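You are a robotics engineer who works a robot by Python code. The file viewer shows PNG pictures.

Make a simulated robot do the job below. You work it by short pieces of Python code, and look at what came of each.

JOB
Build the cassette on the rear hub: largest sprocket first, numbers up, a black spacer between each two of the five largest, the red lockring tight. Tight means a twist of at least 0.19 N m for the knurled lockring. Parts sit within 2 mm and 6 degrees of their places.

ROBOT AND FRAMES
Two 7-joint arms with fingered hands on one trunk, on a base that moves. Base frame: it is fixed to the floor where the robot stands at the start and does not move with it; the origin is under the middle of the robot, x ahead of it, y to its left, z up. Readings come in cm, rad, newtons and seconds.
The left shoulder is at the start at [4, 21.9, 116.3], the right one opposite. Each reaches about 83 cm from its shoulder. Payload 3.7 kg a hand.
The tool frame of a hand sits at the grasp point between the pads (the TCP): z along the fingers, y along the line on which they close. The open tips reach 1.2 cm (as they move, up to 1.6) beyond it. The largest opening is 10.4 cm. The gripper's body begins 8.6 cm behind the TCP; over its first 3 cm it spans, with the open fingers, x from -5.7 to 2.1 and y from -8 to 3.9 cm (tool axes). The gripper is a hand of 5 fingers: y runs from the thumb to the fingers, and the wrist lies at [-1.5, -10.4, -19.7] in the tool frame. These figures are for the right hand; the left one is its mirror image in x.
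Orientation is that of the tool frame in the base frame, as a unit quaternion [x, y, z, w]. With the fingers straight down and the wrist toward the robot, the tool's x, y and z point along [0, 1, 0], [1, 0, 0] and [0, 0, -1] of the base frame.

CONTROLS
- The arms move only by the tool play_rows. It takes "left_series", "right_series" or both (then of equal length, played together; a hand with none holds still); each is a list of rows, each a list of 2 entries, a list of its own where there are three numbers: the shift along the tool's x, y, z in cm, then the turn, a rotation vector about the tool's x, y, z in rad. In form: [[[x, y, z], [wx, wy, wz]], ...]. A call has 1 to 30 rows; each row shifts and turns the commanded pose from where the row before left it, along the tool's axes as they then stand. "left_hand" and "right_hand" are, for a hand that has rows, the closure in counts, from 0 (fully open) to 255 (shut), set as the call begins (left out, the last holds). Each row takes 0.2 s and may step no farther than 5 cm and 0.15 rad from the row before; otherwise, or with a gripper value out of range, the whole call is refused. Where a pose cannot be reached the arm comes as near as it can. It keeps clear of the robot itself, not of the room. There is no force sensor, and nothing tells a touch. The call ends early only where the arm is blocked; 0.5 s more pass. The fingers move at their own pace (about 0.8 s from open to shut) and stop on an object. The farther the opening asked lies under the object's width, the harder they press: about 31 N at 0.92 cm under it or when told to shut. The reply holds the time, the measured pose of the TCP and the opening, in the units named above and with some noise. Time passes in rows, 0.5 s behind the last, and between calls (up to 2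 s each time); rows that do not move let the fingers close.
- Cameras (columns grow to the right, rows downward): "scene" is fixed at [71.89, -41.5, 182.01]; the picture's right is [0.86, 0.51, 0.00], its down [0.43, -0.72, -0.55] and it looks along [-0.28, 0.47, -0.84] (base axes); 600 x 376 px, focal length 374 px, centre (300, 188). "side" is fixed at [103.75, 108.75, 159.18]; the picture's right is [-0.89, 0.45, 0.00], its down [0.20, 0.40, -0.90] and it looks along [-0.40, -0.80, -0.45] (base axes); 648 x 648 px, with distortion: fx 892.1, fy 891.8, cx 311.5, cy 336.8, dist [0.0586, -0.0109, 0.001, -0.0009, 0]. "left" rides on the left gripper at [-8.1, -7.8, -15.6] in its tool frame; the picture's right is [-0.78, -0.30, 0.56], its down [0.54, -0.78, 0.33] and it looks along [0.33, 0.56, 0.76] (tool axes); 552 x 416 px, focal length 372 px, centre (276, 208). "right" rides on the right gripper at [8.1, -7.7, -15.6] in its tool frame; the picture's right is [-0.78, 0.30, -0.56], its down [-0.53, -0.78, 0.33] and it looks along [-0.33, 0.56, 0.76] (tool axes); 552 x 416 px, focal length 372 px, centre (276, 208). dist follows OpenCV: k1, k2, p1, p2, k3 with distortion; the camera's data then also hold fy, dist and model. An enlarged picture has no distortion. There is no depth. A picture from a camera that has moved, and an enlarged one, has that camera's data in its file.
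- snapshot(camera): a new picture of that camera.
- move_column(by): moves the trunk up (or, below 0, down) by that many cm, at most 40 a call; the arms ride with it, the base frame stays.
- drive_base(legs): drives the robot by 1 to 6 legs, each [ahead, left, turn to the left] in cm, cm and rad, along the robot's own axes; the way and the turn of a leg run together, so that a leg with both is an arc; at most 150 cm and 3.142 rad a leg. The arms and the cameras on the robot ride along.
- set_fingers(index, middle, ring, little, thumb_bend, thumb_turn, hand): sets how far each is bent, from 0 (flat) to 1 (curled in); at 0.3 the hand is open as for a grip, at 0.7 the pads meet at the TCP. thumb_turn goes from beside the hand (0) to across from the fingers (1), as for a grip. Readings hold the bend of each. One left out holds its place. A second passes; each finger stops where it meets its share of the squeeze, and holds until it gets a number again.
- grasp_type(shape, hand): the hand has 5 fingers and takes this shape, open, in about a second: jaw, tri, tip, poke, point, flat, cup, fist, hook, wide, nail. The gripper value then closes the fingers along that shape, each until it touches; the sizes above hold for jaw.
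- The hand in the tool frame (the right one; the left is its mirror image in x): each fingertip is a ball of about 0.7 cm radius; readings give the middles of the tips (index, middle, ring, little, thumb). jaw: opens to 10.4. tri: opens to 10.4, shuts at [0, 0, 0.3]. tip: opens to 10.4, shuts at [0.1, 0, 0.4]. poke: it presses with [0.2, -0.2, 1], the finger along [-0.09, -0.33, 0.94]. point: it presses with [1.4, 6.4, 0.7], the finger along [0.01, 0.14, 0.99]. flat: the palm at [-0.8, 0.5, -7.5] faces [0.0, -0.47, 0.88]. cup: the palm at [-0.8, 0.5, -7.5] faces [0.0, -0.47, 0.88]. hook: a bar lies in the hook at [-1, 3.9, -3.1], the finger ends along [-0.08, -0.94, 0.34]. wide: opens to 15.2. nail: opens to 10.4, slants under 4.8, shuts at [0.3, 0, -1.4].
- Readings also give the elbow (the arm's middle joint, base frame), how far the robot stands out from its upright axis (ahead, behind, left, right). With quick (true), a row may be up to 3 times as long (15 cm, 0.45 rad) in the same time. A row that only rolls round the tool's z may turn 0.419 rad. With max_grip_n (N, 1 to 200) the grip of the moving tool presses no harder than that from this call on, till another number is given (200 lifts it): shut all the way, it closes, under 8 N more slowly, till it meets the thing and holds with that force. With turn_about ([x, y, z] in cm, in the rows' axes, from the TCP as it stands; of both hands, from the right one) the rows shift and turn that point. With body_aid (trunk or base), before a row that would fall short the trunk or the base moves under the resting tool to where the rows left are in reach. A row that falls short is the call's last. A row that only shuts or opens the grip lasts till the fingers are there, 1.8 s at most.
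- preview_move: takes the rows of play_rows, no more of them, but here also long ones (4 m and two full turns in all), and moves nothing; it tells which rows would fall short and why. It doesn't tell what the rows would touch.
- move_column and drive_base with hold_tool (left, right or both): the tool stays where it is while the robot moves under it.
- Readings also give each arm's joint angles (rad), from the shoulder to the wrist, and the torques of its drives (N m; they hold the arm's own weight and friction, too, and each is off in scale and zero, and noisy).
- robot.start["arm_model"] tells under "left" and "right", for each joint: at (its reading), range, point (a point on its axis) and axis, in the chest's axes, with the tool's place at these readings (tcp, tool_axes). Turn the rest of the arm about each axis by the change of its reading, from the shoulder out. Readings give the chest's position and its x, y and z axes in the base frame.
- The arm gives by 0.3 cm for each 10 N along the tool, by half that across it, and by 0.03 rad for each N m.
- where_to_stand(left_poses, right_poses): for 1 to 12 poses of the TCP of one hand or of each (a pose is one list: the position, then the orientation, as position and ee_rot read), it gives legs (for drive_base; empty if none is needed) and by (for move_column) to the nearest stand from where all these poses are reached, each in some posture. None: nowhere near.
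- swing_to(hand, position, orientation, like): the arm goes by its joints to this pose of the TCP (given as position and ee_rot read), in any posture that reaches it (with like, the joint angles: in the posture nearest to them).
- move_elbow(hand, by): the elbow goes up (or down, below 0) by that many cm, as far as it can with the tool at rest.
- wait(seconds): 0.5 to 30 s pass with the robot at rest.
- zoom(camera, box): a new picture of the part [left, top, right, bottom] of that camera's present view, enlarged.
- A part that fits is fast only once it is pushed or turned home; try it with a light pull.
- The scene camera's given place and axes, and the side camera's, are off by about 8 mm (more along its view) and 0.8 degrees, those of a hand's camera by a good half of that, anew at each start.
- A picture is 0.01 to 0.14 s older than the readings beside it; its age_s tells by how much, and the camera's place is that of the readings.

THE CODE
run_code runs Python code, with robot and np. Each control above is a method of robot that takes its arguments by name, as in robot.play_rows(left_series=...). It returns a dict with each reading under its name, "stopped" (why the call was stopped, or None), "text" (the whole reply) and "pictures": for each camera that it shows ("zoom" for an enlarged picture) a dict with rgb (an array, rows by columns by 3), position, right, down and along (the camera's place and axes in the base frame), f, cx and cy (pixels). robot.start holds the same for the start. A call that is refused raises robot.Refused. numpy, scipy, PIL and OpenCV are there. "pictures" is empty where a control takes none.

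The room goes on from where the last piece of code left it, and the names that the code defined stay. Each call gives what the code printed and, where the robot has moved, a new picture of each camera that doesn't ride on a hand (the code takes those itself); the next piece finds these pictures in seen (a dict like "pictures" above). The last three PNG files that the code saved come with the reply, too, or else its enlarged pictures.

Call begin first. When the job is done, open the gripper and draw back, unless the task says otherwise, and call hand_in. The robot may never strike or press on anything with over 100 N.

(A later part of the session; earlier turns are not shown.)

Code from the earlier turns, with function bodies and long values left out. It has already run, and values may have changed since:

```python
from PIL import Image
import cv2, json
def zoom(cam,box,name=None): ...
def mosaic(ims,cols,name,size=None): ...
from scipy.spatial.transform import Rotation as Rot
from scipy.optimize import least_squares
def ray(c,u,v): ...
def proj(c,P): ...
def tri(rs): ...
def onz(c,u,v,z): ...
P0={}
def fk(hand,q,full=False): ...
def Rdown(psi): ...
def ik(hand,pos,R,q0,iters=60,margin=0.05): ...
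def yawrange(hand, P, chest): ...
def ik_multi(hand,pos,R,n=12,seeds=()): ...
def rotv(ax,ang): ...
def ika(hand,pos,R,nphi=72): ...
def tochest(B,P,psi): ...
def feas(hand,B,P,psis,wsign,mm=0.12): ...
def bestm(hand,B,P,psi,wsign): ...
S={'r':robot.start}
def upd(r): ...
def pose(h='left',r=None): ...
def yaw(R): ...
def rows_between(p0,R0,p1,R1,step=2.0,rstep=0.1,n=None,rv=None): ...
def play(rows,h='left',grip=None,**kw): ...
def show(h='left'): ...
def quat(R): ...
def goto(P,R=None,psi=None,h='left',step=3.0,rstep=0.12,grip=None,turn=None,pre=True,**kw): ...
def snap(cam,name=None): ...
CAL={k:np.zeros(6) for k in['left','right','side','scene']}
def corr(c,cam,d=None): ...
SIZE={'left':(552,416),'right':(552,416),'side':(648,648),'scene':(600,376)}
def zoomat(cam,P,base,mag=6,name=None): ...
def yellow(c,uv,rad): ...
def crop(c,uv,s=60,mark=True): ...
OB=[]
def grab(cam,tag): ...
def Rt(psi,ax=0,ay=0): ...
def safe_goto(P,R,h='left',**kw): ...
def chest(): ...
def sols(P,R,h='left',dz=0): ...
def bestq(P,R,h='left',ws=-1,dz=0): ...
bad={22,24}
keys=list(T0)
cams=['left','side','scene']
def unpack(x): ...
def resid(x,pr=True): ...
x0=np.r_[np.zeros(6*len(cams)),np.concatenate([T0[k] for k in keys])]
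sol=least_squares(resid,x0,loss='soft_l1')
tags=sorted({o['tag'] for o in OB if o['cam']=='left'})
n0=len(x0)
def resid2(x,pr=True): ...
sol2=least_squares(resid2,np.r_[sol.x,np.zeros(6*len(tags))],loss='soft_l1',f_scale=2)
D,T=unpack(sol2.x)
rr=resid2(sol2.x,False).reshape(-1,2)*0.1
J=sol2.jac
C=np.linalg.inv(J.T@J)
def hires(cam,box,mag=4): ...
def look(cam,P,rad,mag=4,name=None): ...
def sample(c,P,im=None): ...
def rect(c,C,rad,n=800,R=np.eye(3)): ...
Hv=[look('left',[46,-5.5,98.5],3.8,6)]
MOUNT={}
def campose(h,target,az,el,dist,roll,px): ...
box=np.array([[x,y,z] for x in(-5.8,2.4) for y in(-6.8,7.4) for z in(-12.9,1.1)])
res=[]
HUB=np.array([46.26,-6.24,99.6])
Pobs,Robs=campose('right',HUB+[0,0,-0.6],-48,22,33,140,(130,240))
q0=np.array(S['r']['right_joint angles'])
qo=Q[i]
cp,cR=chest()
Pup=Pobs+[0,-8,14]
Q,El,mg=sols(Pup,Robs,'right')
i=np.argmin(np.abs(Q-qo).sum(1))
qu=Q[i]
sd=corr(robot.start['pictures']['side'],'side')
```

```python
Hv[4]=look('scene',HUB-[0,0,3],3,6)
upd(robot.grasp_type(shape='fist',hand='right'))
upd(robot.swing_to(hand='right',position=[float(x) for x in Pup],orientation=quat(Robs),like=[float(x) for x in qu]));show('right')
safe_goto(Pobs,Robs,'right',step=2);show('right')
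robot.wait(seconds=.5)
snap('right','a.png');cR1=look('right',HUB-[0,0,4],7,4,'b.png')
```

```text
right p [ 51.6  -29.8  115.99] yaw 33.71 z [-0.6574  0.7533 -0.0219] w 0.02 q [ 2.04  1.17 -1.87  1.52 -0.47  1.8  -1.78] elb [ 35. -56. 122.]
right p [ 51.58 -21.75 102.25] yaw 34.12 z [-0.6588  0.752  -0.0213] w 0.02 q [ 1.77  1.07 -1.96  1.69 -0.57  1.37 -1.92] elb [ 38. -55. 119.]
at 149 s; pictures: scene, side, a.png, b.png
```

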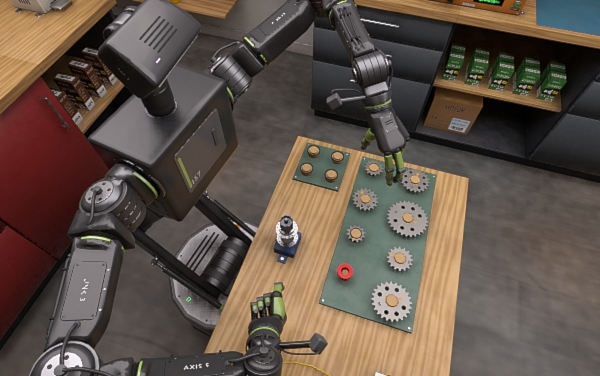

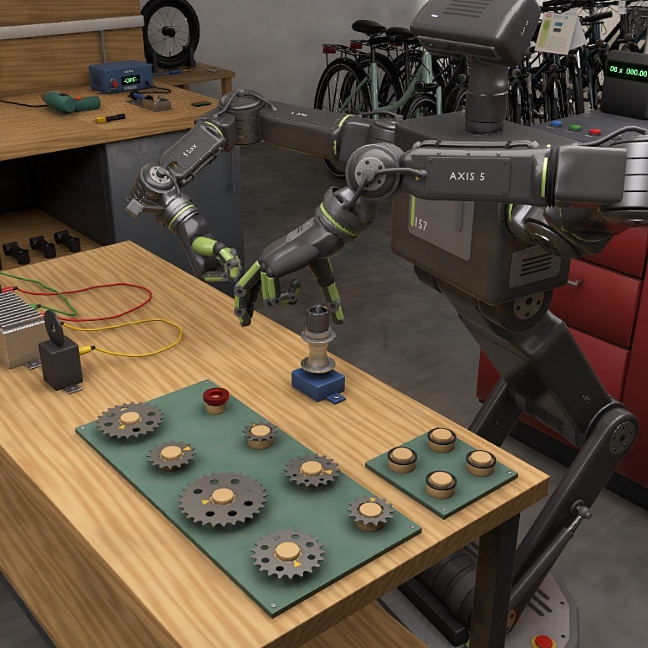

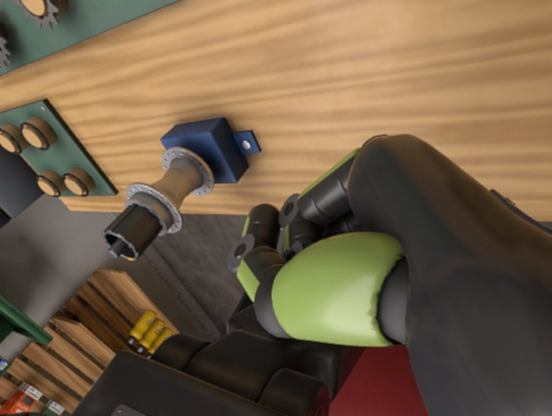

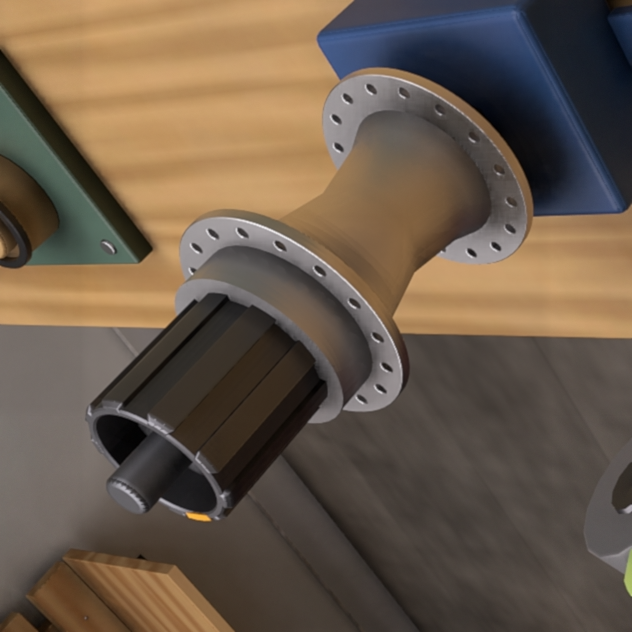

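```python
def upright(c,P,half,n=700,hy=None):
    P=np.array(P,float);d=P-c['position'];dist=np.linalg.norm(d);d/=dist
    rgt=np.cross(d,[0,0,1]);rgt/=np.linalg.norm(rgt);dn=np.cross(d,rgt)
    hy=hy or half;m=int(n*hy/half)
    s=n/(2*half);X,Y=np.meshgrid((np.arange(n)+.5-n/2)/s,(np.arange(m)+.5-m/2)/s)
    im=sample(c,P+X[...,None]*rgt+Y[...,None]*dn)
    return dict(rgb=im,position=c['position'],right=rgt,down=dn,along=d,f=s*dist,cx=n/2,cy=m/2)
def circ(C,r,n=90,R=np.eye(3)):
    a=np.arange(n)*2*np.pi/n;return np.array(C)+r*(np.cos(a)[:,None]*R[:,0]+np.sin(a)[:,None]*R[:,1])
def draw(c,pts,col=(255,0,0),im=None,r=1):
    im=c['rgb'].copy() if im is None else im
    for u,v in proj(c,pts).reshape(-1,2):
        if abs(u)<5000 and abs(v)<5000: cv2.circle(im,(int((u-.5)*16),int((v-.5)*16)),int(r*16),col,-1,cv2.LINE_AA,4)
    return im
goto([66,14,108],psi=0)
robot.wait(seconds=.5)
cR1=look('right',HUB-[0,0,4.5],7,6);cS1=look('side',HUB-[0,0,4.5],7,6)
u1=upright(cR1,HUB-[0,0,4.5],4.5,700,7);u2=upright(cS1,HUB-[0,0,4.5],4.5,700,7)
mosaic([draw(u,circ(HUB,1.43)) for u in(u1,u2)],2,'a.png')
```

```text
at 155 s; pictures: scene, side, a.png
```

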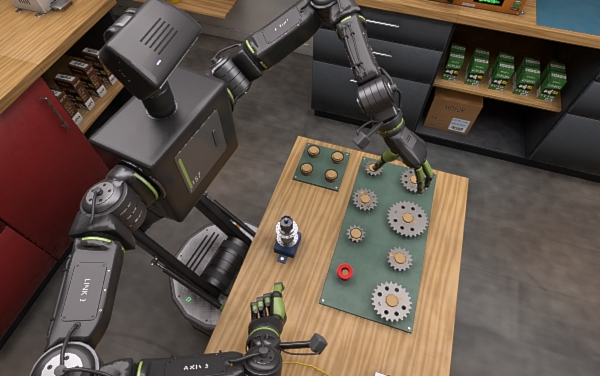

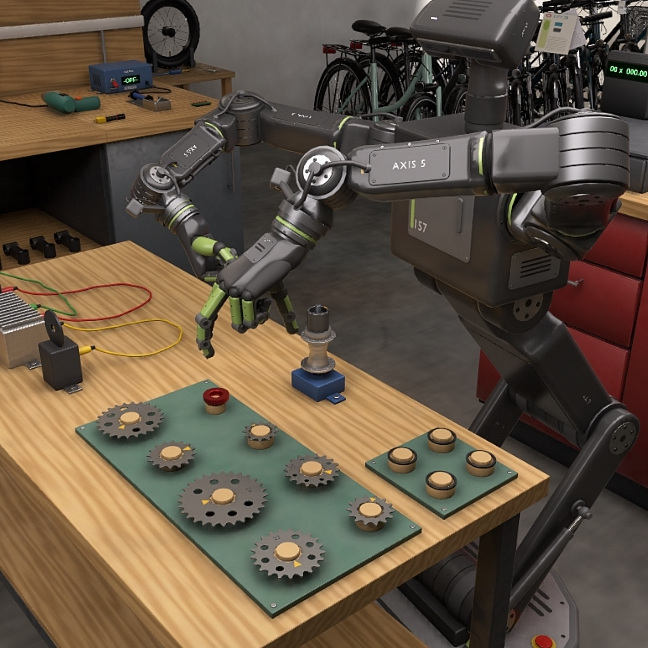

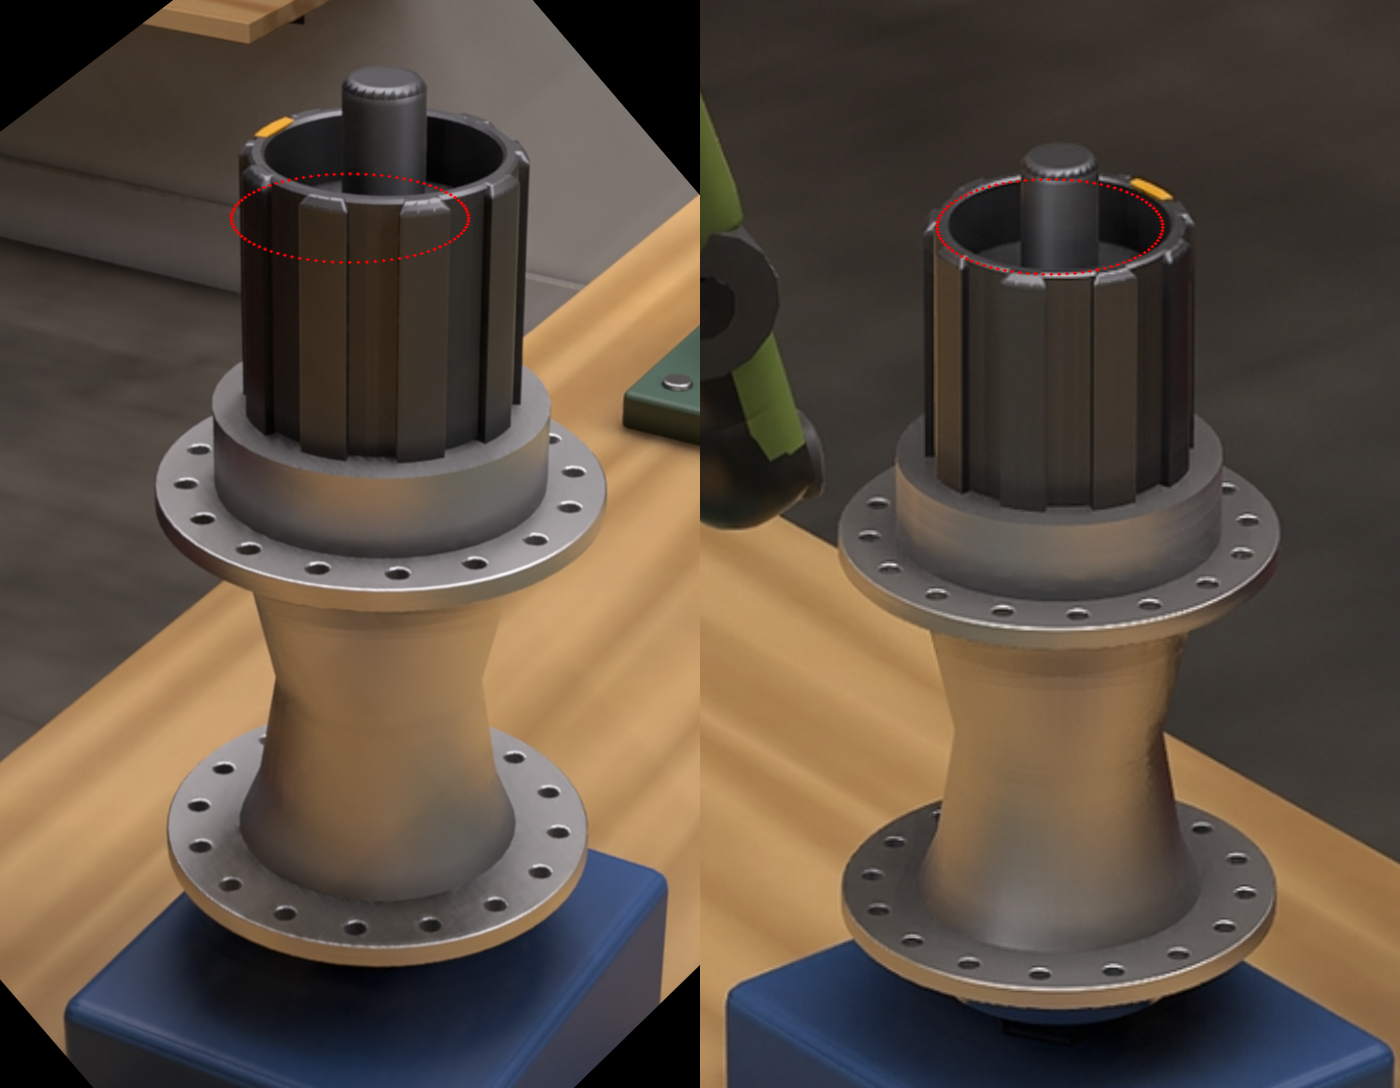

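```python
hR=dict(up=[(199,450),(186,484),(203,519),(248,549),(317,569),(398,573),(475,564),(535,540),(569,508),(573,471)],lo=[(224,768),(198,805),(201,847),(230,884),(285,914),(356,928),(430,926),(495,905),(540,872),(558,832),(548,792),(514,757)],ax=(384,78),ye=(274,127),rim=[(264,153),(504,153),(384,194)],col=[(212,407),(551,405),(382,477)])
hS=dict(up=[(877,503),(869,536),(889,567),(936,594),(1002,611),(1078,614),(1150,604),(1207,582),(1242,553),(1247,520),(1226,489)],lo=[(894,843),(872,875),(878,910),(912,941),(969,963),(1040,973),(1113,970),(1178,954),(1224,926),(1245,892),(1237,858),(1201,828)],ax=(1059,155),ye=(1152,189),rim=[(948,222),(1171,222),(1060,269)],col=[(896,456),(1223,454),(1060,526)])
hS={k:np.array(v)-[700,0] for k,v in hS.items()};hR={k:np.array(v) for k,v in hR.items()}
def rp(u,v): return np.array([46+(u-300)/115.38,-5.5-(v-300)/115.38,99.6])
Lobs=[(Hv[0],rp(355,437),rp(165,421)),(Hv[1],rp(285,433),rp(147,425)),(Hv[2],rp(384,405),rp(163,419))]
def pert(c,v,about=None):
    c=dict(c);Rv=Rot.from_rotvec(v[3:]).as_matrix();about=c['position'] if about is None else about
    c['position']=about+Rv@(c['position']-about)+v[:3]
    for a in('right','down','along'): c[a]=Rv@c[a]
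    return c
def hubres(x):
    cx,cy,zt,zu,zl,za,zc,ru,rl,rr_,rc,ry,pu,pl,ha=x[:15];out=[]
    for c,h in((pert(u1,x[15:21]),hR),(pert(u2,x[30:36]),hS)):
        for key,z,r,ph in(('up',zu,ru,pu),('lo',zl,rl,pl)):
            for uv in h[key]:
                p=onz(c,*uv,z);a=np.arctan2(p[1]-cy,p[0]-cx);a=ph+np.round((a-ph)/(np.pi/8))*np.pi/8
                out+=list(proj(c,[cx+r*np.cos(a),cy+r*np.sin(a),z])-uv)
        out+=list((proj(c,[cx,cy,za])-h['ax'])/1.5)+list(proj(c,[cx+ry*np.cos(ha),cy+ry*np.sin(ha),zt])-h['ye'])
        for key,z,r in(('rim',zt,rr_),('col',zc,rc)):
            for uv in h[key]:
                p=onz(c,*uv,z);out.append((np.hypot(p[0]-cx,p[1]-cy)-r)*35)
    for i,(c,pa,py) in enumerate(Lobs):
        c2=pert(c,np.r_[x[21+3*i:24+3*i],0,0,0])
        out+=list((proj(c2,[cx,cy,za])-proj(c,pa))/3)+list((proj(c2,[cx+ry*np.cos(ha),cy+ry*np.sin(ha),zt])-proj(c,py))/1.5)
    out+=list(x[15:18]/0.5)+list(x[18:21]/0.008)+list(x[21:30]/0.06)+list(x[30:33]/0.1)+list(x[33:36]/0.001)
    return np.array(out)
xh=np.r_[46.26,-6.24,99.6,95.1,90.1,100.7,96.2,2.5,2.45,1.43,2.1,1.5,0,0,np.radians(192.7),0,0,0.7,np.zeros(18)]
best=None
for pu in[0,.13,.26]:
  for pl in[0,.13,.26]:
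    xh[12:14]=pu,pl
    s=least_squares(hubres,xh,loss='soft_l1')
    if best is None or s.cost<best.cost: best=s
print(best.cost,best.x.round(4),np.degrees(best.x[12:15]));print(best.fun.round(1))
```

```text
14.764772455948895 [ 4.624050e+01 -6.159400e+00  9.975020e+01  9.539240e+01  9.020710e+01
  1.006387e+02  9.647920e+01  2.444400e+00  2.442200e+00  1.416100e+00
  2.094200e+00  1.515400e+00  2.410000e-02  2.220000e-01  3.356900e+00
 -5.477000e-01  1.172000e-01 -6.488000e-01 -2.000000e-03 -6.100000e-03
  2.200000e-03 -5.100000e-02 -1.650000e-02  5.100000e-03  2.730000e-02
  1.960000e-02 -1.500000e-02  1.100000e-02  3.700000e-03  7.600000e-03
  2.420000e-02 -2.280000e-02  2.160000e-02  3.000000e-04  6.000000e-04
  5.000000e-04] [  1.37849584  12.72152062 192.33433342]
[-0.1 -0.4 -0.3 -0.1 -0.5 -0.1  0.4 -0.   0.3 -0.4 -0.5  0.7 -0.3 -0.6
  0.2 -0.3  0.5 -0.7  0.5  1.  -0.7  0.7  0.6  0.7 -0.6 -0.6  0.2  0.5
 -0.3 -0.4 -0.6 -0.1  0.  -1.2  0.3 -0.3  0.2 -0.2  0.3 -0.   0.5 -0.1
 -0.1  0.5  0.3 -0.2 -0.2  0.3 -0.1  0.  -0.6  0.   0.  -1.2  0.3  0.4
 -0.2  0.2  0.4  1.2  0.3  0.3  0.4 -0.6 -0.6 -0.2 -0.6  0.   0.1  0.6
 -0.5  0.1  0.8  0.  -0.7 -0.4  0.2 -0.7  0.2  0.1  0.3 -0.3  0.2 -0.3
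 -0.1  0.2 -0.3  0.5  0.5  0.1  0.4 -0.7  0.5  0.1 -0.3  0.7 -0.6  0.4
  0.4  0.2 -0.   0.8 -0.7 -0.4 -0.4  0.1  1.6 -0.4  0.3  1.1 -0.5 -0.3
  0.3 -0.1 -0.2  0.6  0.2 -0.2 -0.6 -0.8  0.2  0.3 -1.1  0.2 -1.3 -0.2
 -0.8  0.3 -0.8 -0.3  0.1  0.5  0.3 -0.2  0.2  0.1  0.1  0.2 -0.2  0.2
  0.3  0.6  0.5]
at 155 s; pictures: none, as the robot has not moved
```

```python
xb=best.x;HUB=np.array([xb[0],xb[1],xb[2]]);HA=192.6;ZSEAT=xb[6];ZAX=xb[5]
def absorb(cam,c,v):
    # fold a world-frame perturbation v of corrected camera c into CAL
    R=np.stack([c['right'],c['down'],c['along']],1);d=CAL[cam];Rd=Rot.from_rotvec(d[3:]).as_matrix();Rn=R@Rd.T
    R2=Rot.from_rotvec(v[3:]).as_matrix()@R
    CAL[cam]=np.r_[d[:3]+Rn.T@v[:3],Rot.from_matrix(Rn.T@R2).as_rotvec()]
absorb('right',cR1,xb[15:21]);absorb('side',cS1,xb[30:36])
REF={'right':pert(cR1,xb[15:21]),'side':pert(cS1,xb[30:36])}
print(CAL)
C0={k:P0[k]+[0.35,-0.7,0] for k in P0}
upd(robot.grasp_type(shape='wide',hand='left'))
goto([72,17.5,95],psi=45);show();robot.wait(seconds=.5)
c28=look('left',[72,17.4,87.85],7.2,5)
im=rect(c28,[72,17.4,87.85],6.5,1300);Image.fromarray(im).save('a.png')
snap('left','b.png');
```

```text
{'left': array([ 0.15532882, -0.4315671 ,  0.21486551, -0.00192587, -0.00120825,
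       -0.00100379]), 'right': array([ 0.25200211, -0.05798026,  0.81715983,  0.00490241,  0.00392963,
       -0.00254874]), 'side': array([-0.33421628, -0.11340835,  0.35768941, -0.00176762, -0.00435665,
        0.00097323]), 'scene': array([-4.27540445e-01,  2.56827538e-01, -6.63961284e-01, -7.57880738e-04,
        3.10532308e-04,  4.45749612e-03])}
left p [71.83 17.61 94.8 ] yaw 44.97 z [ 0.0015  0.0037 -1.    ] w 15.17 q [ 1.92  0.46 -2.16  1.51  1.25 -1.27  1.83] elb [ 43.  29. 125.]
at 160 s; pictures: scene, side, a.png, b.png
```

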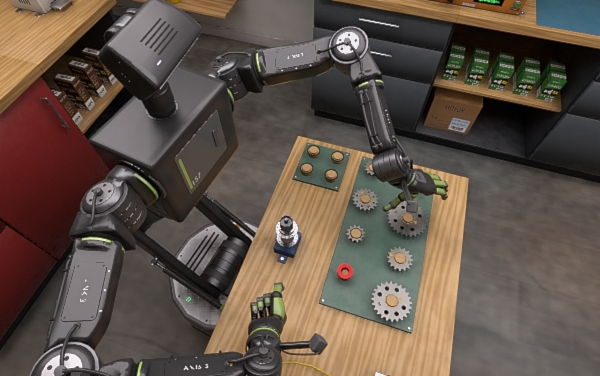

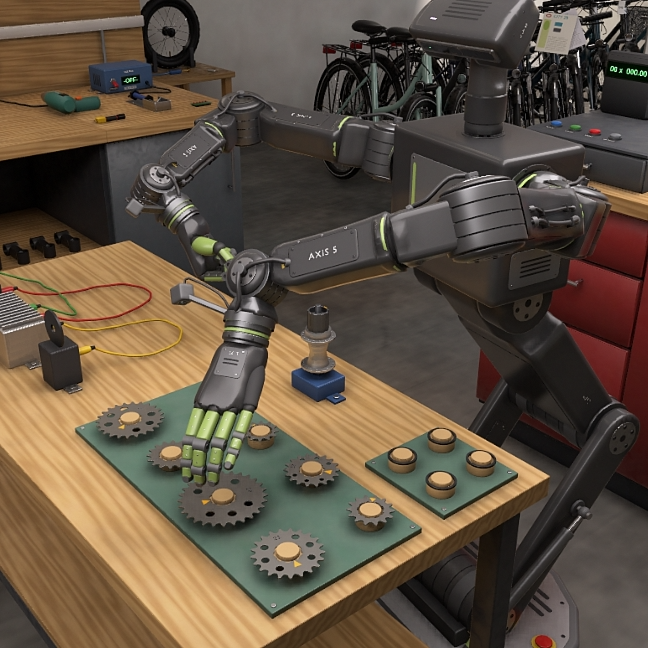

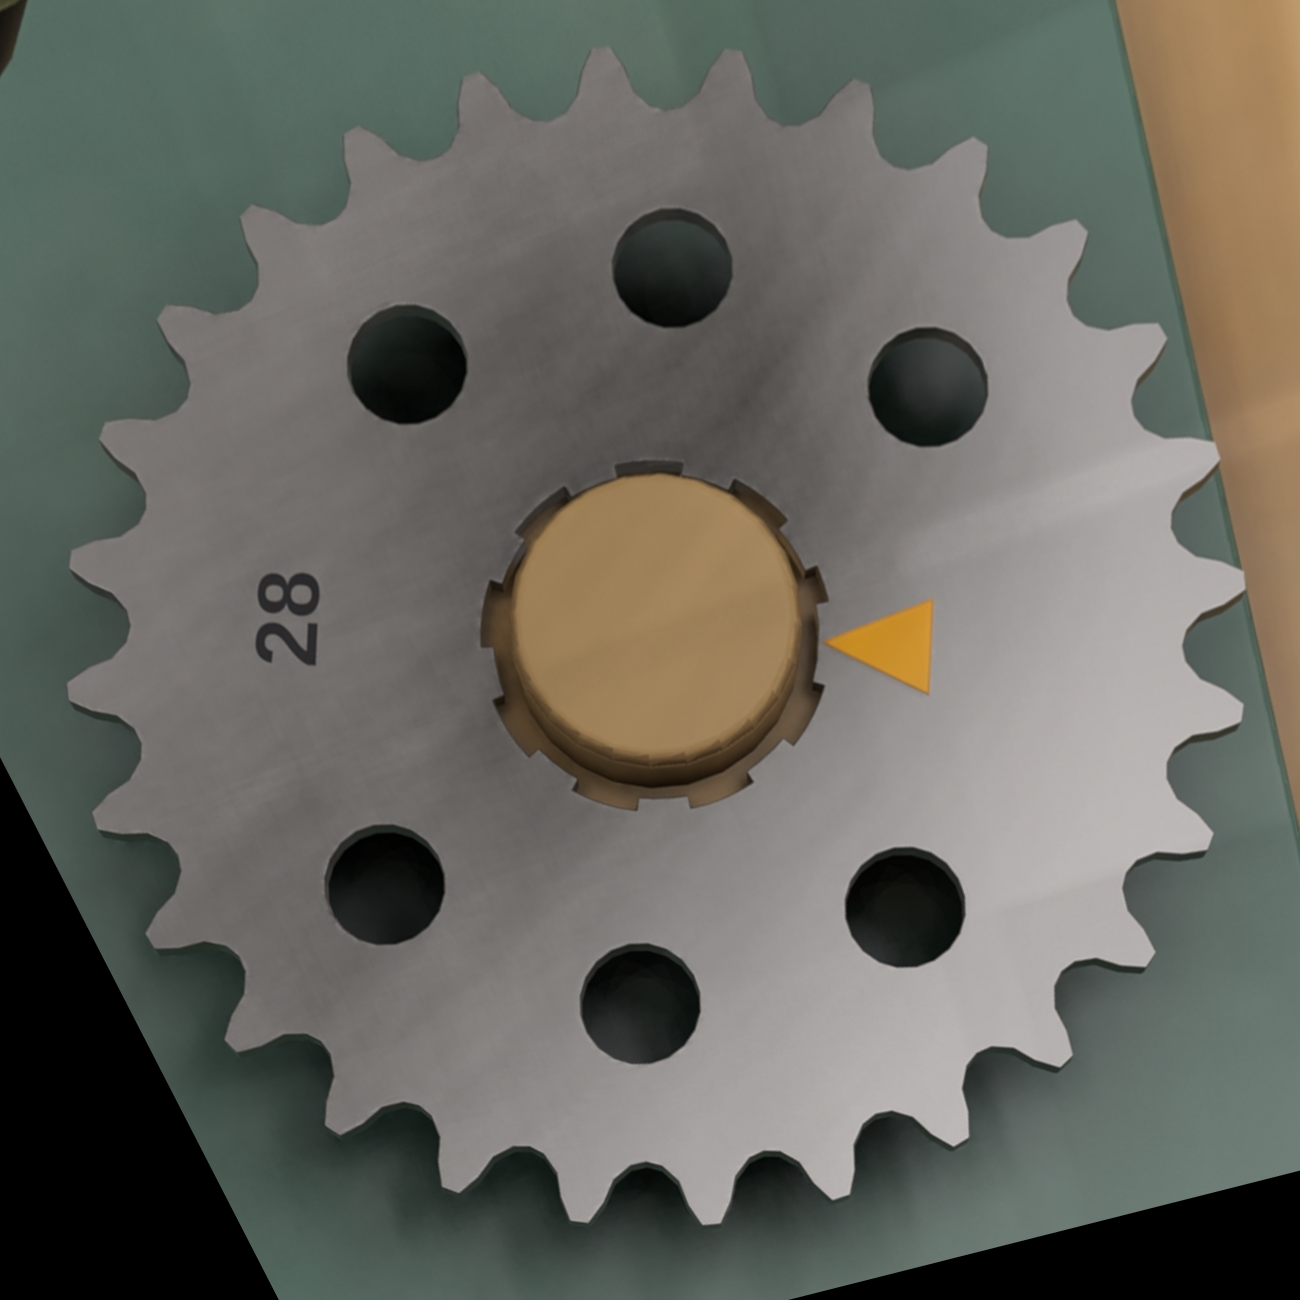

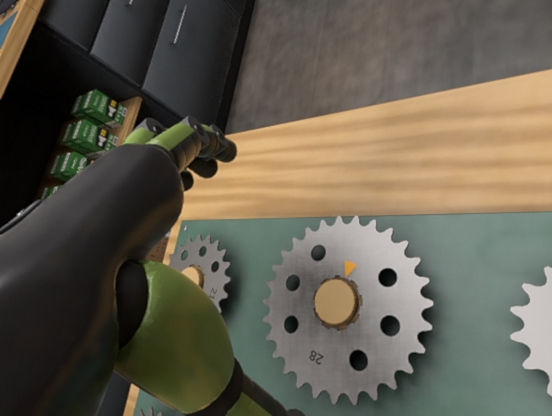

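```python
def Rz(a): return Rot.from_rotvec([0,0,np.radians(a)]).as_matrix()
g=cv2.cvtColor(rect(c28,[72.065,17.545,87.85],2.2,880,Rz(-2.5)),cv2.COLOR_RGB2BGR)[...,::-1]
st=[rect(c28,np.array([72.065,17.545,87.85])+Rz(-2.5+i*360/28)@[5.67,0,0],1.1,880,Rz(-2.5+i*360/28)) for i in range(28)]
hubr=rect(Hv[0],[46.26,-6.22,99.62],2.2,880,Rz(HA))
mosaic([g,np.median(st,0).astype(np.uint8)],2,'a.png')
mosaic([rect(Hv[i],[46.24,-6.16,99.75],2.2,660,Rz(HA)) for i in range(3)],3,'b.png')
```

```text
at 160 s; pictures: a.png, b.png
```

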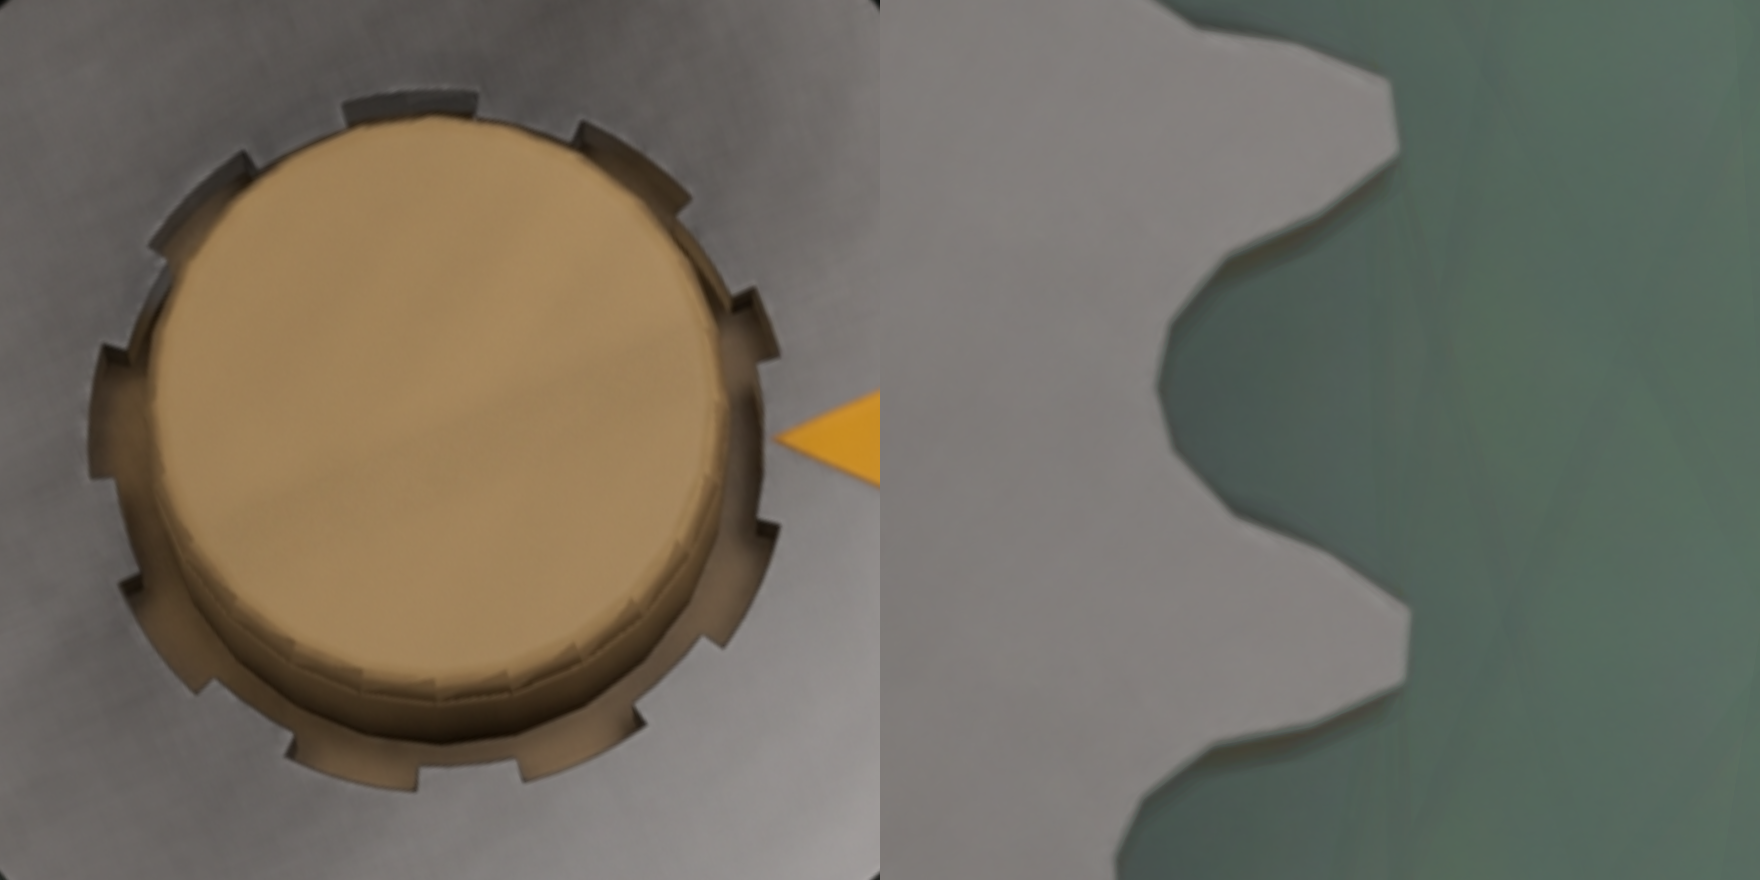

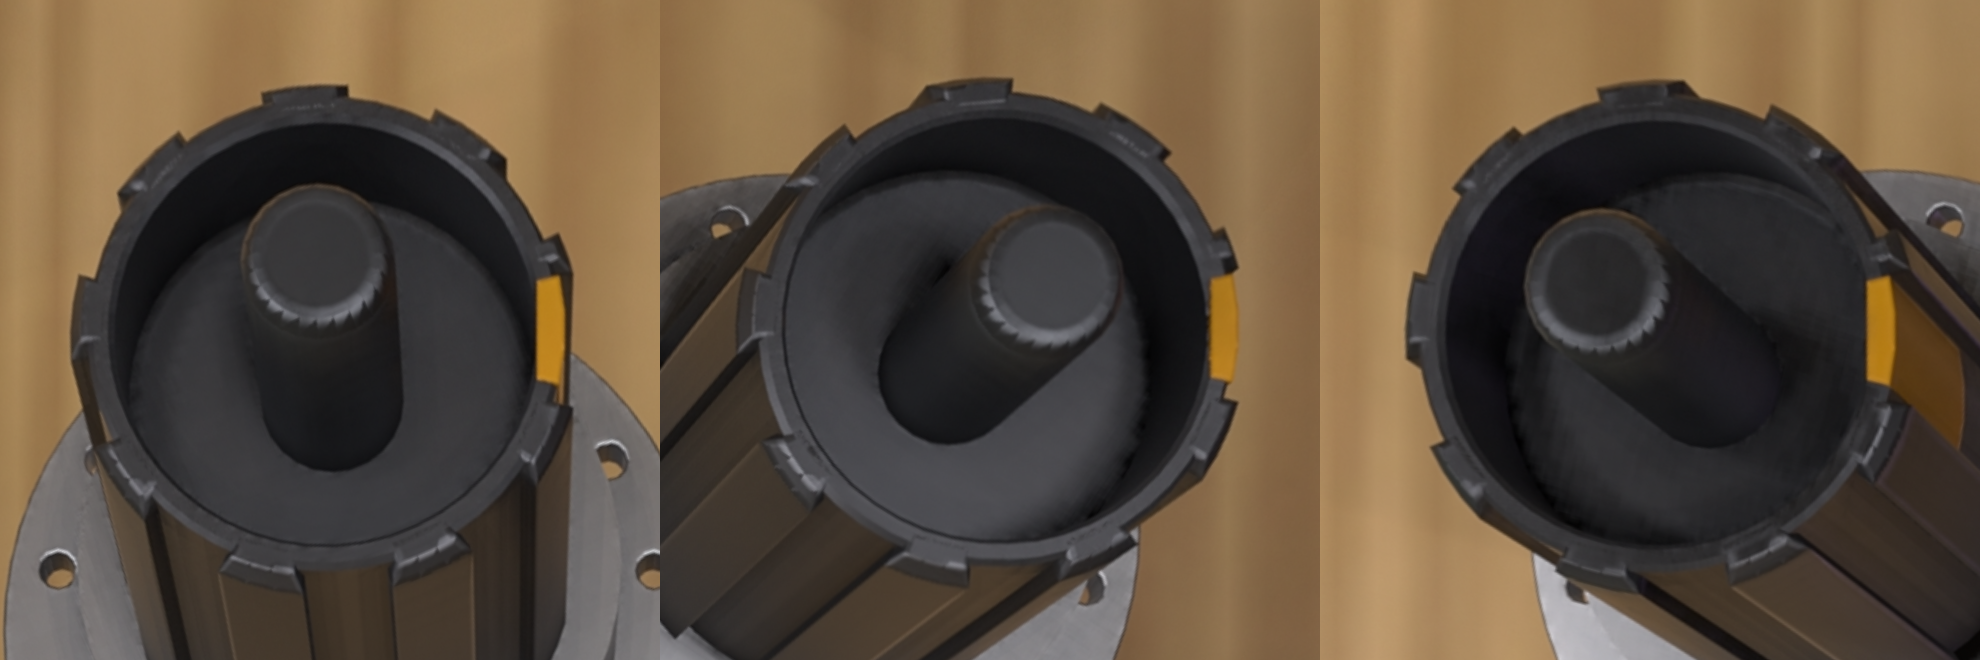

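```python
def seg_pts(V,sp,closed=True,trim=0.025):
    # polygon with material on the left -> outward normal on the right
    P=[];N=[]
    n=len(V)
    for i in range(n if closed else n-1):
        a,b=V[i],V[(i+1)%n];L=np.linalg.norm(b-a)
        m=sp[i] if hasattr(sp,'__len__') else sp
        t=(np.arange(m)+.5)/m;d=(b-a)/L
        P.append(a+np.outer(t,b-a));N.append(np.tile([d[1],-d[0]],(m,1)))
    return np.concatenate(P),np.concatenate(N)
def pol(r,a): return np.stack([r*np.cos(a),r*np.sin(a)],-1)
def sp_model(N,th):
    # th: phase(deg), 5 radii, 4 fractions, holeR, hole r, tri tip r, tri base r, tri half width
    Rp=0.635/np.sin(np.pi/N);ph=np.radians(th[0]);rr=Rp+th[1:6];fr=np.r_[0,th[6:10]]
    f=np.r_[fr,1-fr[:0:-1]];r=np.r_[rr,rr[:0:-1]]
    A=(np.arange(N)[:,None]+f[None]).ravel()*2*np.pi/N+ph
    V=pol(np.tile(r,N),A)
    P,Nn=seg_pts(V,np.tile([1,2,2,2,1,2,2,2,1],N));K=[np.zeros(len(P))];P=[P];Nn=[Nn]
    if N>=18:
        for a in(45,90,135,225,270,315):
            b=np.arange(20)*np.pi/10;P.append(pol(th[10],np.radians(a))+pol(th[11],b));Nn.append(-pol(1,b));K.append(np.ones(20))
    slots=[(14,26)]+[(44+40*i,66+40*i) for i in range(8)]
    for i,(a,b) in enumerate(slots):
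        nx=slots[(i+1)%9][0]+(360 if i==8 else 0)
        for r_,a0,a1 in((1.76,a,b),(1.63,b,nx)):
            t=np.radians(np.linspace(a0+3,a1-3,3));P.append(pol(r_,t));Nn.append(-pol(1,t));K.append(np.full(3,2))
        P.append(pol(1.695,np.radians([a,b])));Nn.append(pol(1,np.radians([a+90,b-90])));K.append(np.full(2,2))
    p,n=seg_pts(np.array([[th[12],0],[th[13],-th[14]],[th[13],th[14]]]),6);P.append(p);Nn.append(n);K.append(np.full(len(p),3))
    P=np.concatenate(P);Nn=np.concatenate(Nn)
    return np.c_[P,np.zeros(len(P))],np.c_[Nn,np.zeros(len(P))],np.concatenate(K)
TH={28:np.array([1.45,-.4,-.367,-.21,.015,.237,.13,.265,.33,.43,3.68,.6,1.68,2.75,.47])}
def prep(c):
    if 'f32' not in c: c['f32']=cv2.GaussianBlur(np.sqrt(c['rgb'].astype(np.float32)+8)*10,(0,0),0.9)
    return c['f32']
def find_edges(c,Pw,Nw,Tw,win):
    uv=proj(c,Pw);t=proj(c,Pw+1e-3*Tw)-uv;n0=proj(c,Pw+1e-3*Nw)-uv
    t/=np.linalg.norm(t,axis=1)[:,None]+1e-12;n=np.stack([t[:,1],-t[:,0]],1);n*=np.sign((n*n0).sum(1))[:,None]
    scale=c['f']/((Pw-c['position'])@c['along']);w=max(2.0,win*np.median(scale))
    s=np.arange(-np.ceil(w)-2,np.ceil(w)+2.1,0.5)
    g=uv[:,None]+s[None,:,None]*n[:,None]-0.5
    im=prep(c);v=cv2.remap(im,g[...,0].astype(np.float32),g[...,1].astype(np.float32),cv2.INTER_CUBIC,borderMode=cv2.BORDER_REPLICATE)
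    G=np.linalg.norm(v[:,2:]-v[:,:-2],axis=2);s=s[1:-1]
    pk=(G[:,1:-1]>=G[:,:-2])&(G[:,1:-1]>G[:,2:]);sc=np.where(pk,G[:,1:-1]*np.exp(-0.5*(s[1:-1]/(0.8*w))**2),0)
    i=sc.argmax(1)+1;j=np.arange(len(i));a,b,d=G[j,i-1],G[j,i],G[j,i+1]
    off=s[i]+0.25*np.clip((a-d)/(a-2*b+d-1e-9),-2,2)
    H,W=im.shape[:2];ok=(sc.max(1)>1.5)&(np.abs(off)<w)&(uv[:,0]>w+3)&(uv[:,1]>w+3)&(uv[:,0]<W-w-3)&(uv[:,1]<H-w-3)
    return uv+off[:,None]*n,n,np.where(ok,np.minimum(1,b/7),0),scale
def occl(c,Pw,balls):
    ok=np.ones(len(Pw),bool)
    if balls is None: return ok
    d=Pw-c['position'];L=np.linalg.norm(d,axis=1);d/=L[:,None]
    for B,r in balls:
        e=B-c['position'];t=d@e;ok&=~((np.linalg.norm(e-t[:,None]*d,axis=1)<r)&(t<L+0.5*r))
    return ok
def pts_for(c,M,p,R,thick,mode,kinds):
    P,Nn,K=M;Pw=p+P@R.T;Nw=Nn@R.T;v=c['position']-Pw;v/=np.linalg.norm(v,axis=1)[:,None]
    facing=(Nw*v).sum(1);sel=np.isin(K,kinds)
    top=np.where(sel)[0];bot=np.where(sel&(facing>0.25)&(K==0))[0]
    if mode=='sil': top=np.where(sel&((facing<0.1)|(K==3)))[0]
    if mode=='top': bot=bot[:0]
    idx=np.r_[top,bot];dz=np.r_[np.zeros(len(top)),-np.full(len(bot),thick)]
    return idx,dz
def fitpose(views,M,p,R,thick=0.18,wins=(0.25,0.15,0.08,0.05,0.03),free=None,prior=None,balls=None,verbose=True):
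    # views: list of (cam, mode, kinds, sigma of camera shift or 0)
    p=np.array(p,float);R=R.copy();sh=np.zeros((len(views),3));p00=p.copy();R00=R.copy()
    for win in wins:
      for rep in range(2):
        data=[]
        for vi,(c,mode,kinds,sg) in enumerate(views):
            idx,dz=pts_for(c,M,p,R,thick,('sil' if (win>0.09 and mode=='both') else mode),kinds)
            Pl=M[0][idx]+np.outer(dz,[0,0,1]);Nl=M[1][idx];Tl=np.cross([0,0,1],Nl)
            e,n,w,sc=find_edges(c,p+sh[vi]+Pl@R.T,Nl@R.T,Tl@R.T,win)
            w=w*occl(c,p+Pl@R.T,balls);k=w>0
            data.append((Pl[k],e[k],n[k],w[k],sc[k]))
        def res(x,parts=False):
            R2=Rot.from_rotvec(x[3:6]).as_matrix()@R;out=[]
            for vi,(c,mode,kinds,sg) in enumerate(views):
                Pl,e,n,w,sc=data[vi];d=((proj(c,p+x[:3]+x[6+3*vi:9+3*vi]+Pl@R2.T)-e)*n).sum(1)/sc
                if parts: out.append(d);continue
                u=d/(0.35*win);out.append(np.sqrt(w)*np.sign(u)*np.sqrt(np.log1p(u*u))*0.35*win/0.04)
            if parts: return out
            for vi,v in enumerate(views): out.append(x[6+3*vi:9+3*vi]/max(v[3],1e-4))
            if prior is not None: out.append(np.r_[p+x[:3]-p00,Rot.from_matrix(R2@R00.T).as_rotvec()]/prior)
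            return np.concatenate(out)
        s=least_squares(res,np.r_[np.zeros(6),sh.ravel()],method='lm',max_nfev=200)
        parts=res(s.x,True)
        p=p+s.x[:3];R=Rot.from_rotvec(s.x[3:6]).as_matrix()@R;sh=s.x[6:].reshape(-1,3)
    if verbose: print('fit n',[len(d) for d in parts],'med mm',[round(float(np.median(np.abs(d)))*10,3) if len(d) else None for d in parts],'shifts',sh.round(3).tolist())
    return p,R,sh
def learn(c,N,th,p,R,wins=(0.12,0.08,0.05,0.03,0.03)):
    th=np.array(th,float);p=np.array(p,float);th0=th.copy()
    for win in wins:
      for rep in range(2):
        P,Nn,K=sp_model(N,th);e,n,w,sc=find_edges(c,p+P@R.T,Nn@R.T,np.cross([0,0,1],Nn)@R.T,win)
        def res(x):
            P2=sp_model(N,x[5:])[0];R2=Rot.from_rotvec(x[2:5]).as_matrix()@R
            d=((proj(c,p+np.r_[x[:2],0]+P2@R2.T)-e)*n).sum(1)/sc;u=d/(0.35*win)
            return np.r_[np.sqrt(w)*np.sign(u)*np.sqrt(np.log1p(u*u))*0.35*win/0.01,(x[5:]-th0)/np.r_[5,[.05]*5,[.02]*4,[.3]*5]]
        s=least_squares(res,np.r_[np.zeros(5),th],method='lm');th=s.x[5:];p=p+np.r_[s.x[:2],0];R=Rot.from_rotvec(s.x[2:5]).as_matrix()@R
    return th,p,R
def ang(R): return np.degrees(np.arctan2(R[1,0],R[0,0]))
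th,p28,R28=learn(c28,28,TH[28],[72.065,17.545,87.85],Rz(-2.5));print(th.round(3),p28,ang(R28),R28[:,2])
TH[28]=th;M28=sp_model(28,th)
Image.fromarray(draw(c28,p28+M28[0]@R28.T)).save('a.png')
cs=look('side',p28,7,6)
pp,RR,sh=fitpose([(c28,'top',[0,1,2,3],0.06),(cs,'top',[0,1,3],0)],M28,p28,R28,wins=(0.08,0.05,0.03));print(pp,ang(RR),RR[:,2])
u=upright(cs,pp,6.5,1500,4);Image.fromarray(draw(u,pp+M28[0]@RR.T-[0,0,0.18],(0,255,255),draw(u,pp+M28[0]@RR.T))).save('b.png')
```

```text
[ 1.425 -0.409 -0.374 -0.215  0.025  0.241  0.13   0.269  0.334  0.433
  3.685  0.598  1.652  2.751  0.486] [72.06282098 17.53898175 87.85      ] -2.4982185674636046 [-8.79247654e-04  1.65994365e-03  9.99998236e-01]
fit n [630, 513] med mm [0.025, 0.048] shifts [[-0.052, 0.01, -0.021], [0.0, -0.0, 0.0]]
[72.11604289 17.52867908 87.8730384 ] -2.462483270697573 [0.00108399 0.001763   0.99999786]
at 160 s; pictures: a.png, b.png
```

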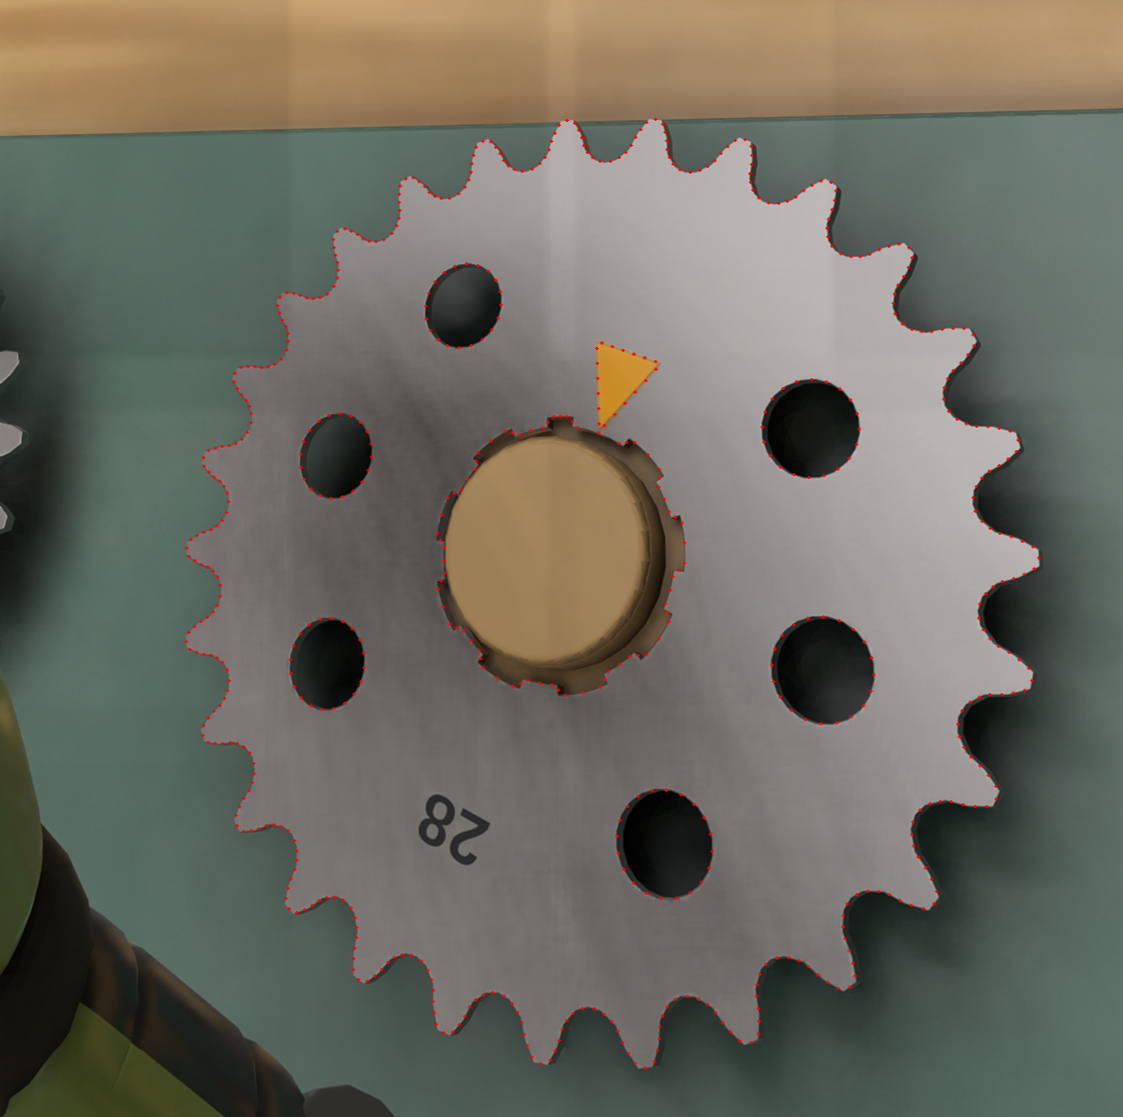

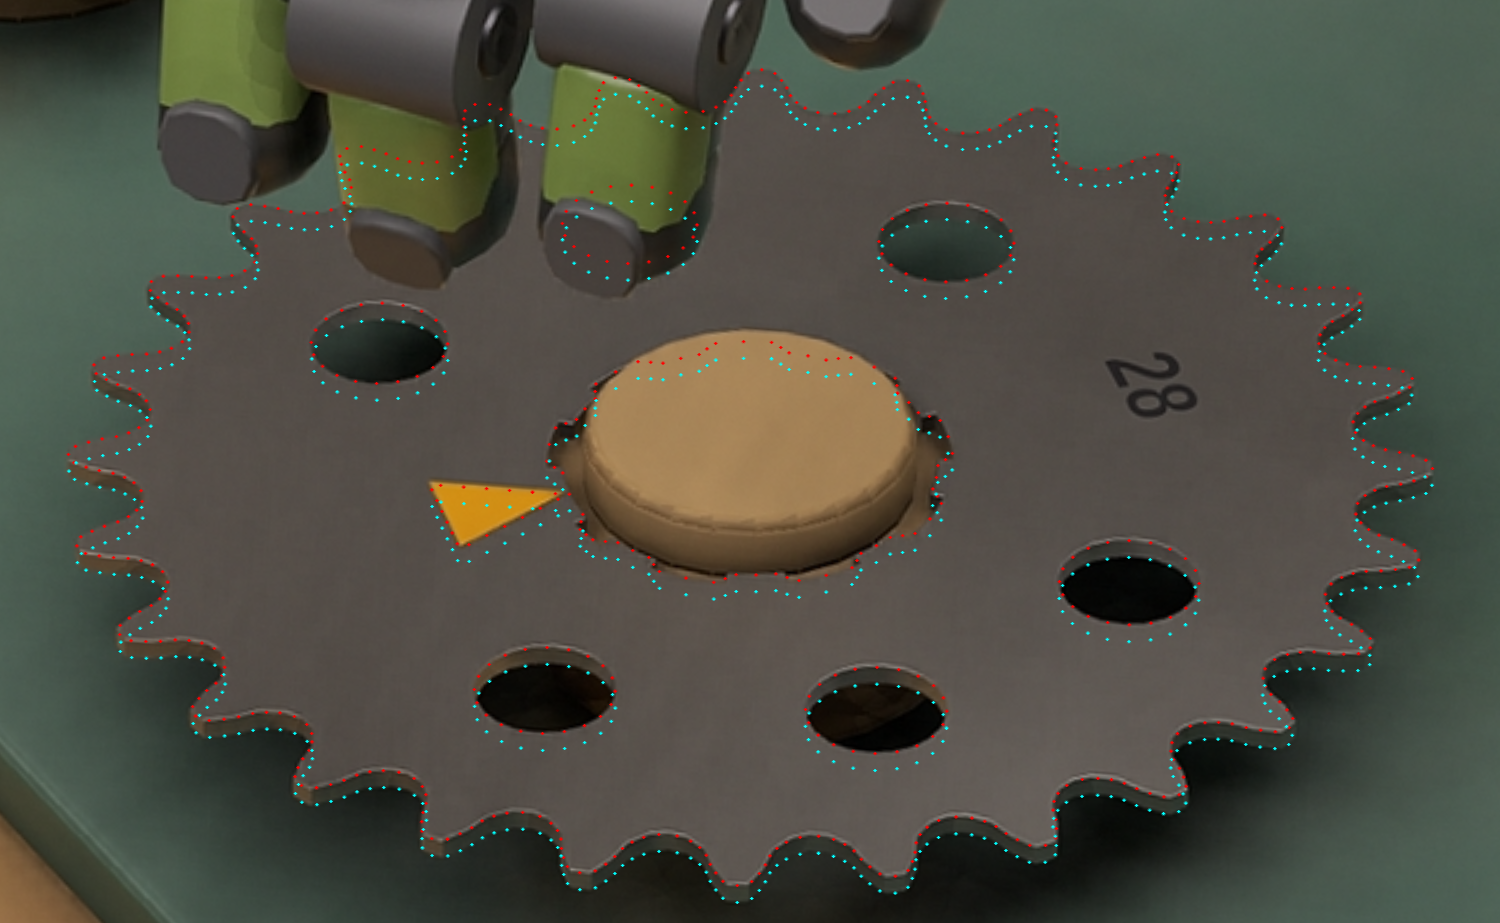

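```python
upd(robot.grasp_type(shape='tri',hand='left'))
def tips(): return np.array(S['r']['left_fingertips'])
for a,t in [(0.15,0.0),(0.2,0.08),(0.25,0.15),(0.28,0.22),(0.32,0.3)]:
    r=upd(robot.set_fingers(index=a,middle=a,thumb_bend=t,hand='left'));print(a,t,r['left_width'],r['left_fingertips'],r['left_bend'])
r=upd(robot.set_fingers(index=0.2,middle=0.2,thumb_bend=0.08,hand='left'))
cs=look('side',pose()[0]+[0,0,1],10,4);Image.fromarray(upright(cs,pose()[0]+[0,0,1],10,800)['rgb']).save('a.png')
snap('left','b.png');
```

```text
0.15 0.0 14.22 [[-0.82, 7.91, -0.81], [1.12, 8.37, -0.22], [2.52, -0.67, -5.26], [3.62, -0.81, -5.98], [0.15, -7.82, -0.85]] [0.15, 0.15, 0.94, 0.94, 0.01, 0.97]
0.2 0.08 13.3 [[-0.71, 7.15, -0.34], [1.1, 7.51, 0.07], [2.52, -0.67, -5.26], [3.62, -0.81, -5.98], [0.25, -7.48, -0.7]] [0.21, 0.2, 0.94, 0.94, 0.07, 0.97]
0.25 0.15 12.17 [[-0.74, 6.52, -0.05], [0.99, 6.83, 0.31], [2.52, -0.67, -5.26], [3.62, -0.81, -5.98], [0.04, -7.19, -0.34]] [0.27, 0.25, 0.94, 0.94, 0.07, 0.97]
0.28 0.22 11.19 [[-0.6, 6.06, 0.16], [1.0, 6.23, 0.36], [2.52, -0.67, -5.26], [3.62, -0.81, -5.98], [0.07, -6.57, -0.18]] [0.28, 0.28, 0.94, 0.94, 0.23, 0.97]
0.32 0.3 10.09 [[-0.58, 5.59, 0.38], [1.12, 5.69, 0.45], [2.52, -0.67, -5.26], [3.62, -0.81, -5.98], [-0.02, -6.01, 0.17]] [0.32, 0.32, 0.94, 0.94, 0.3, 0.97]
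at 167 s; pictures: scene, side, a.png, b.png
```

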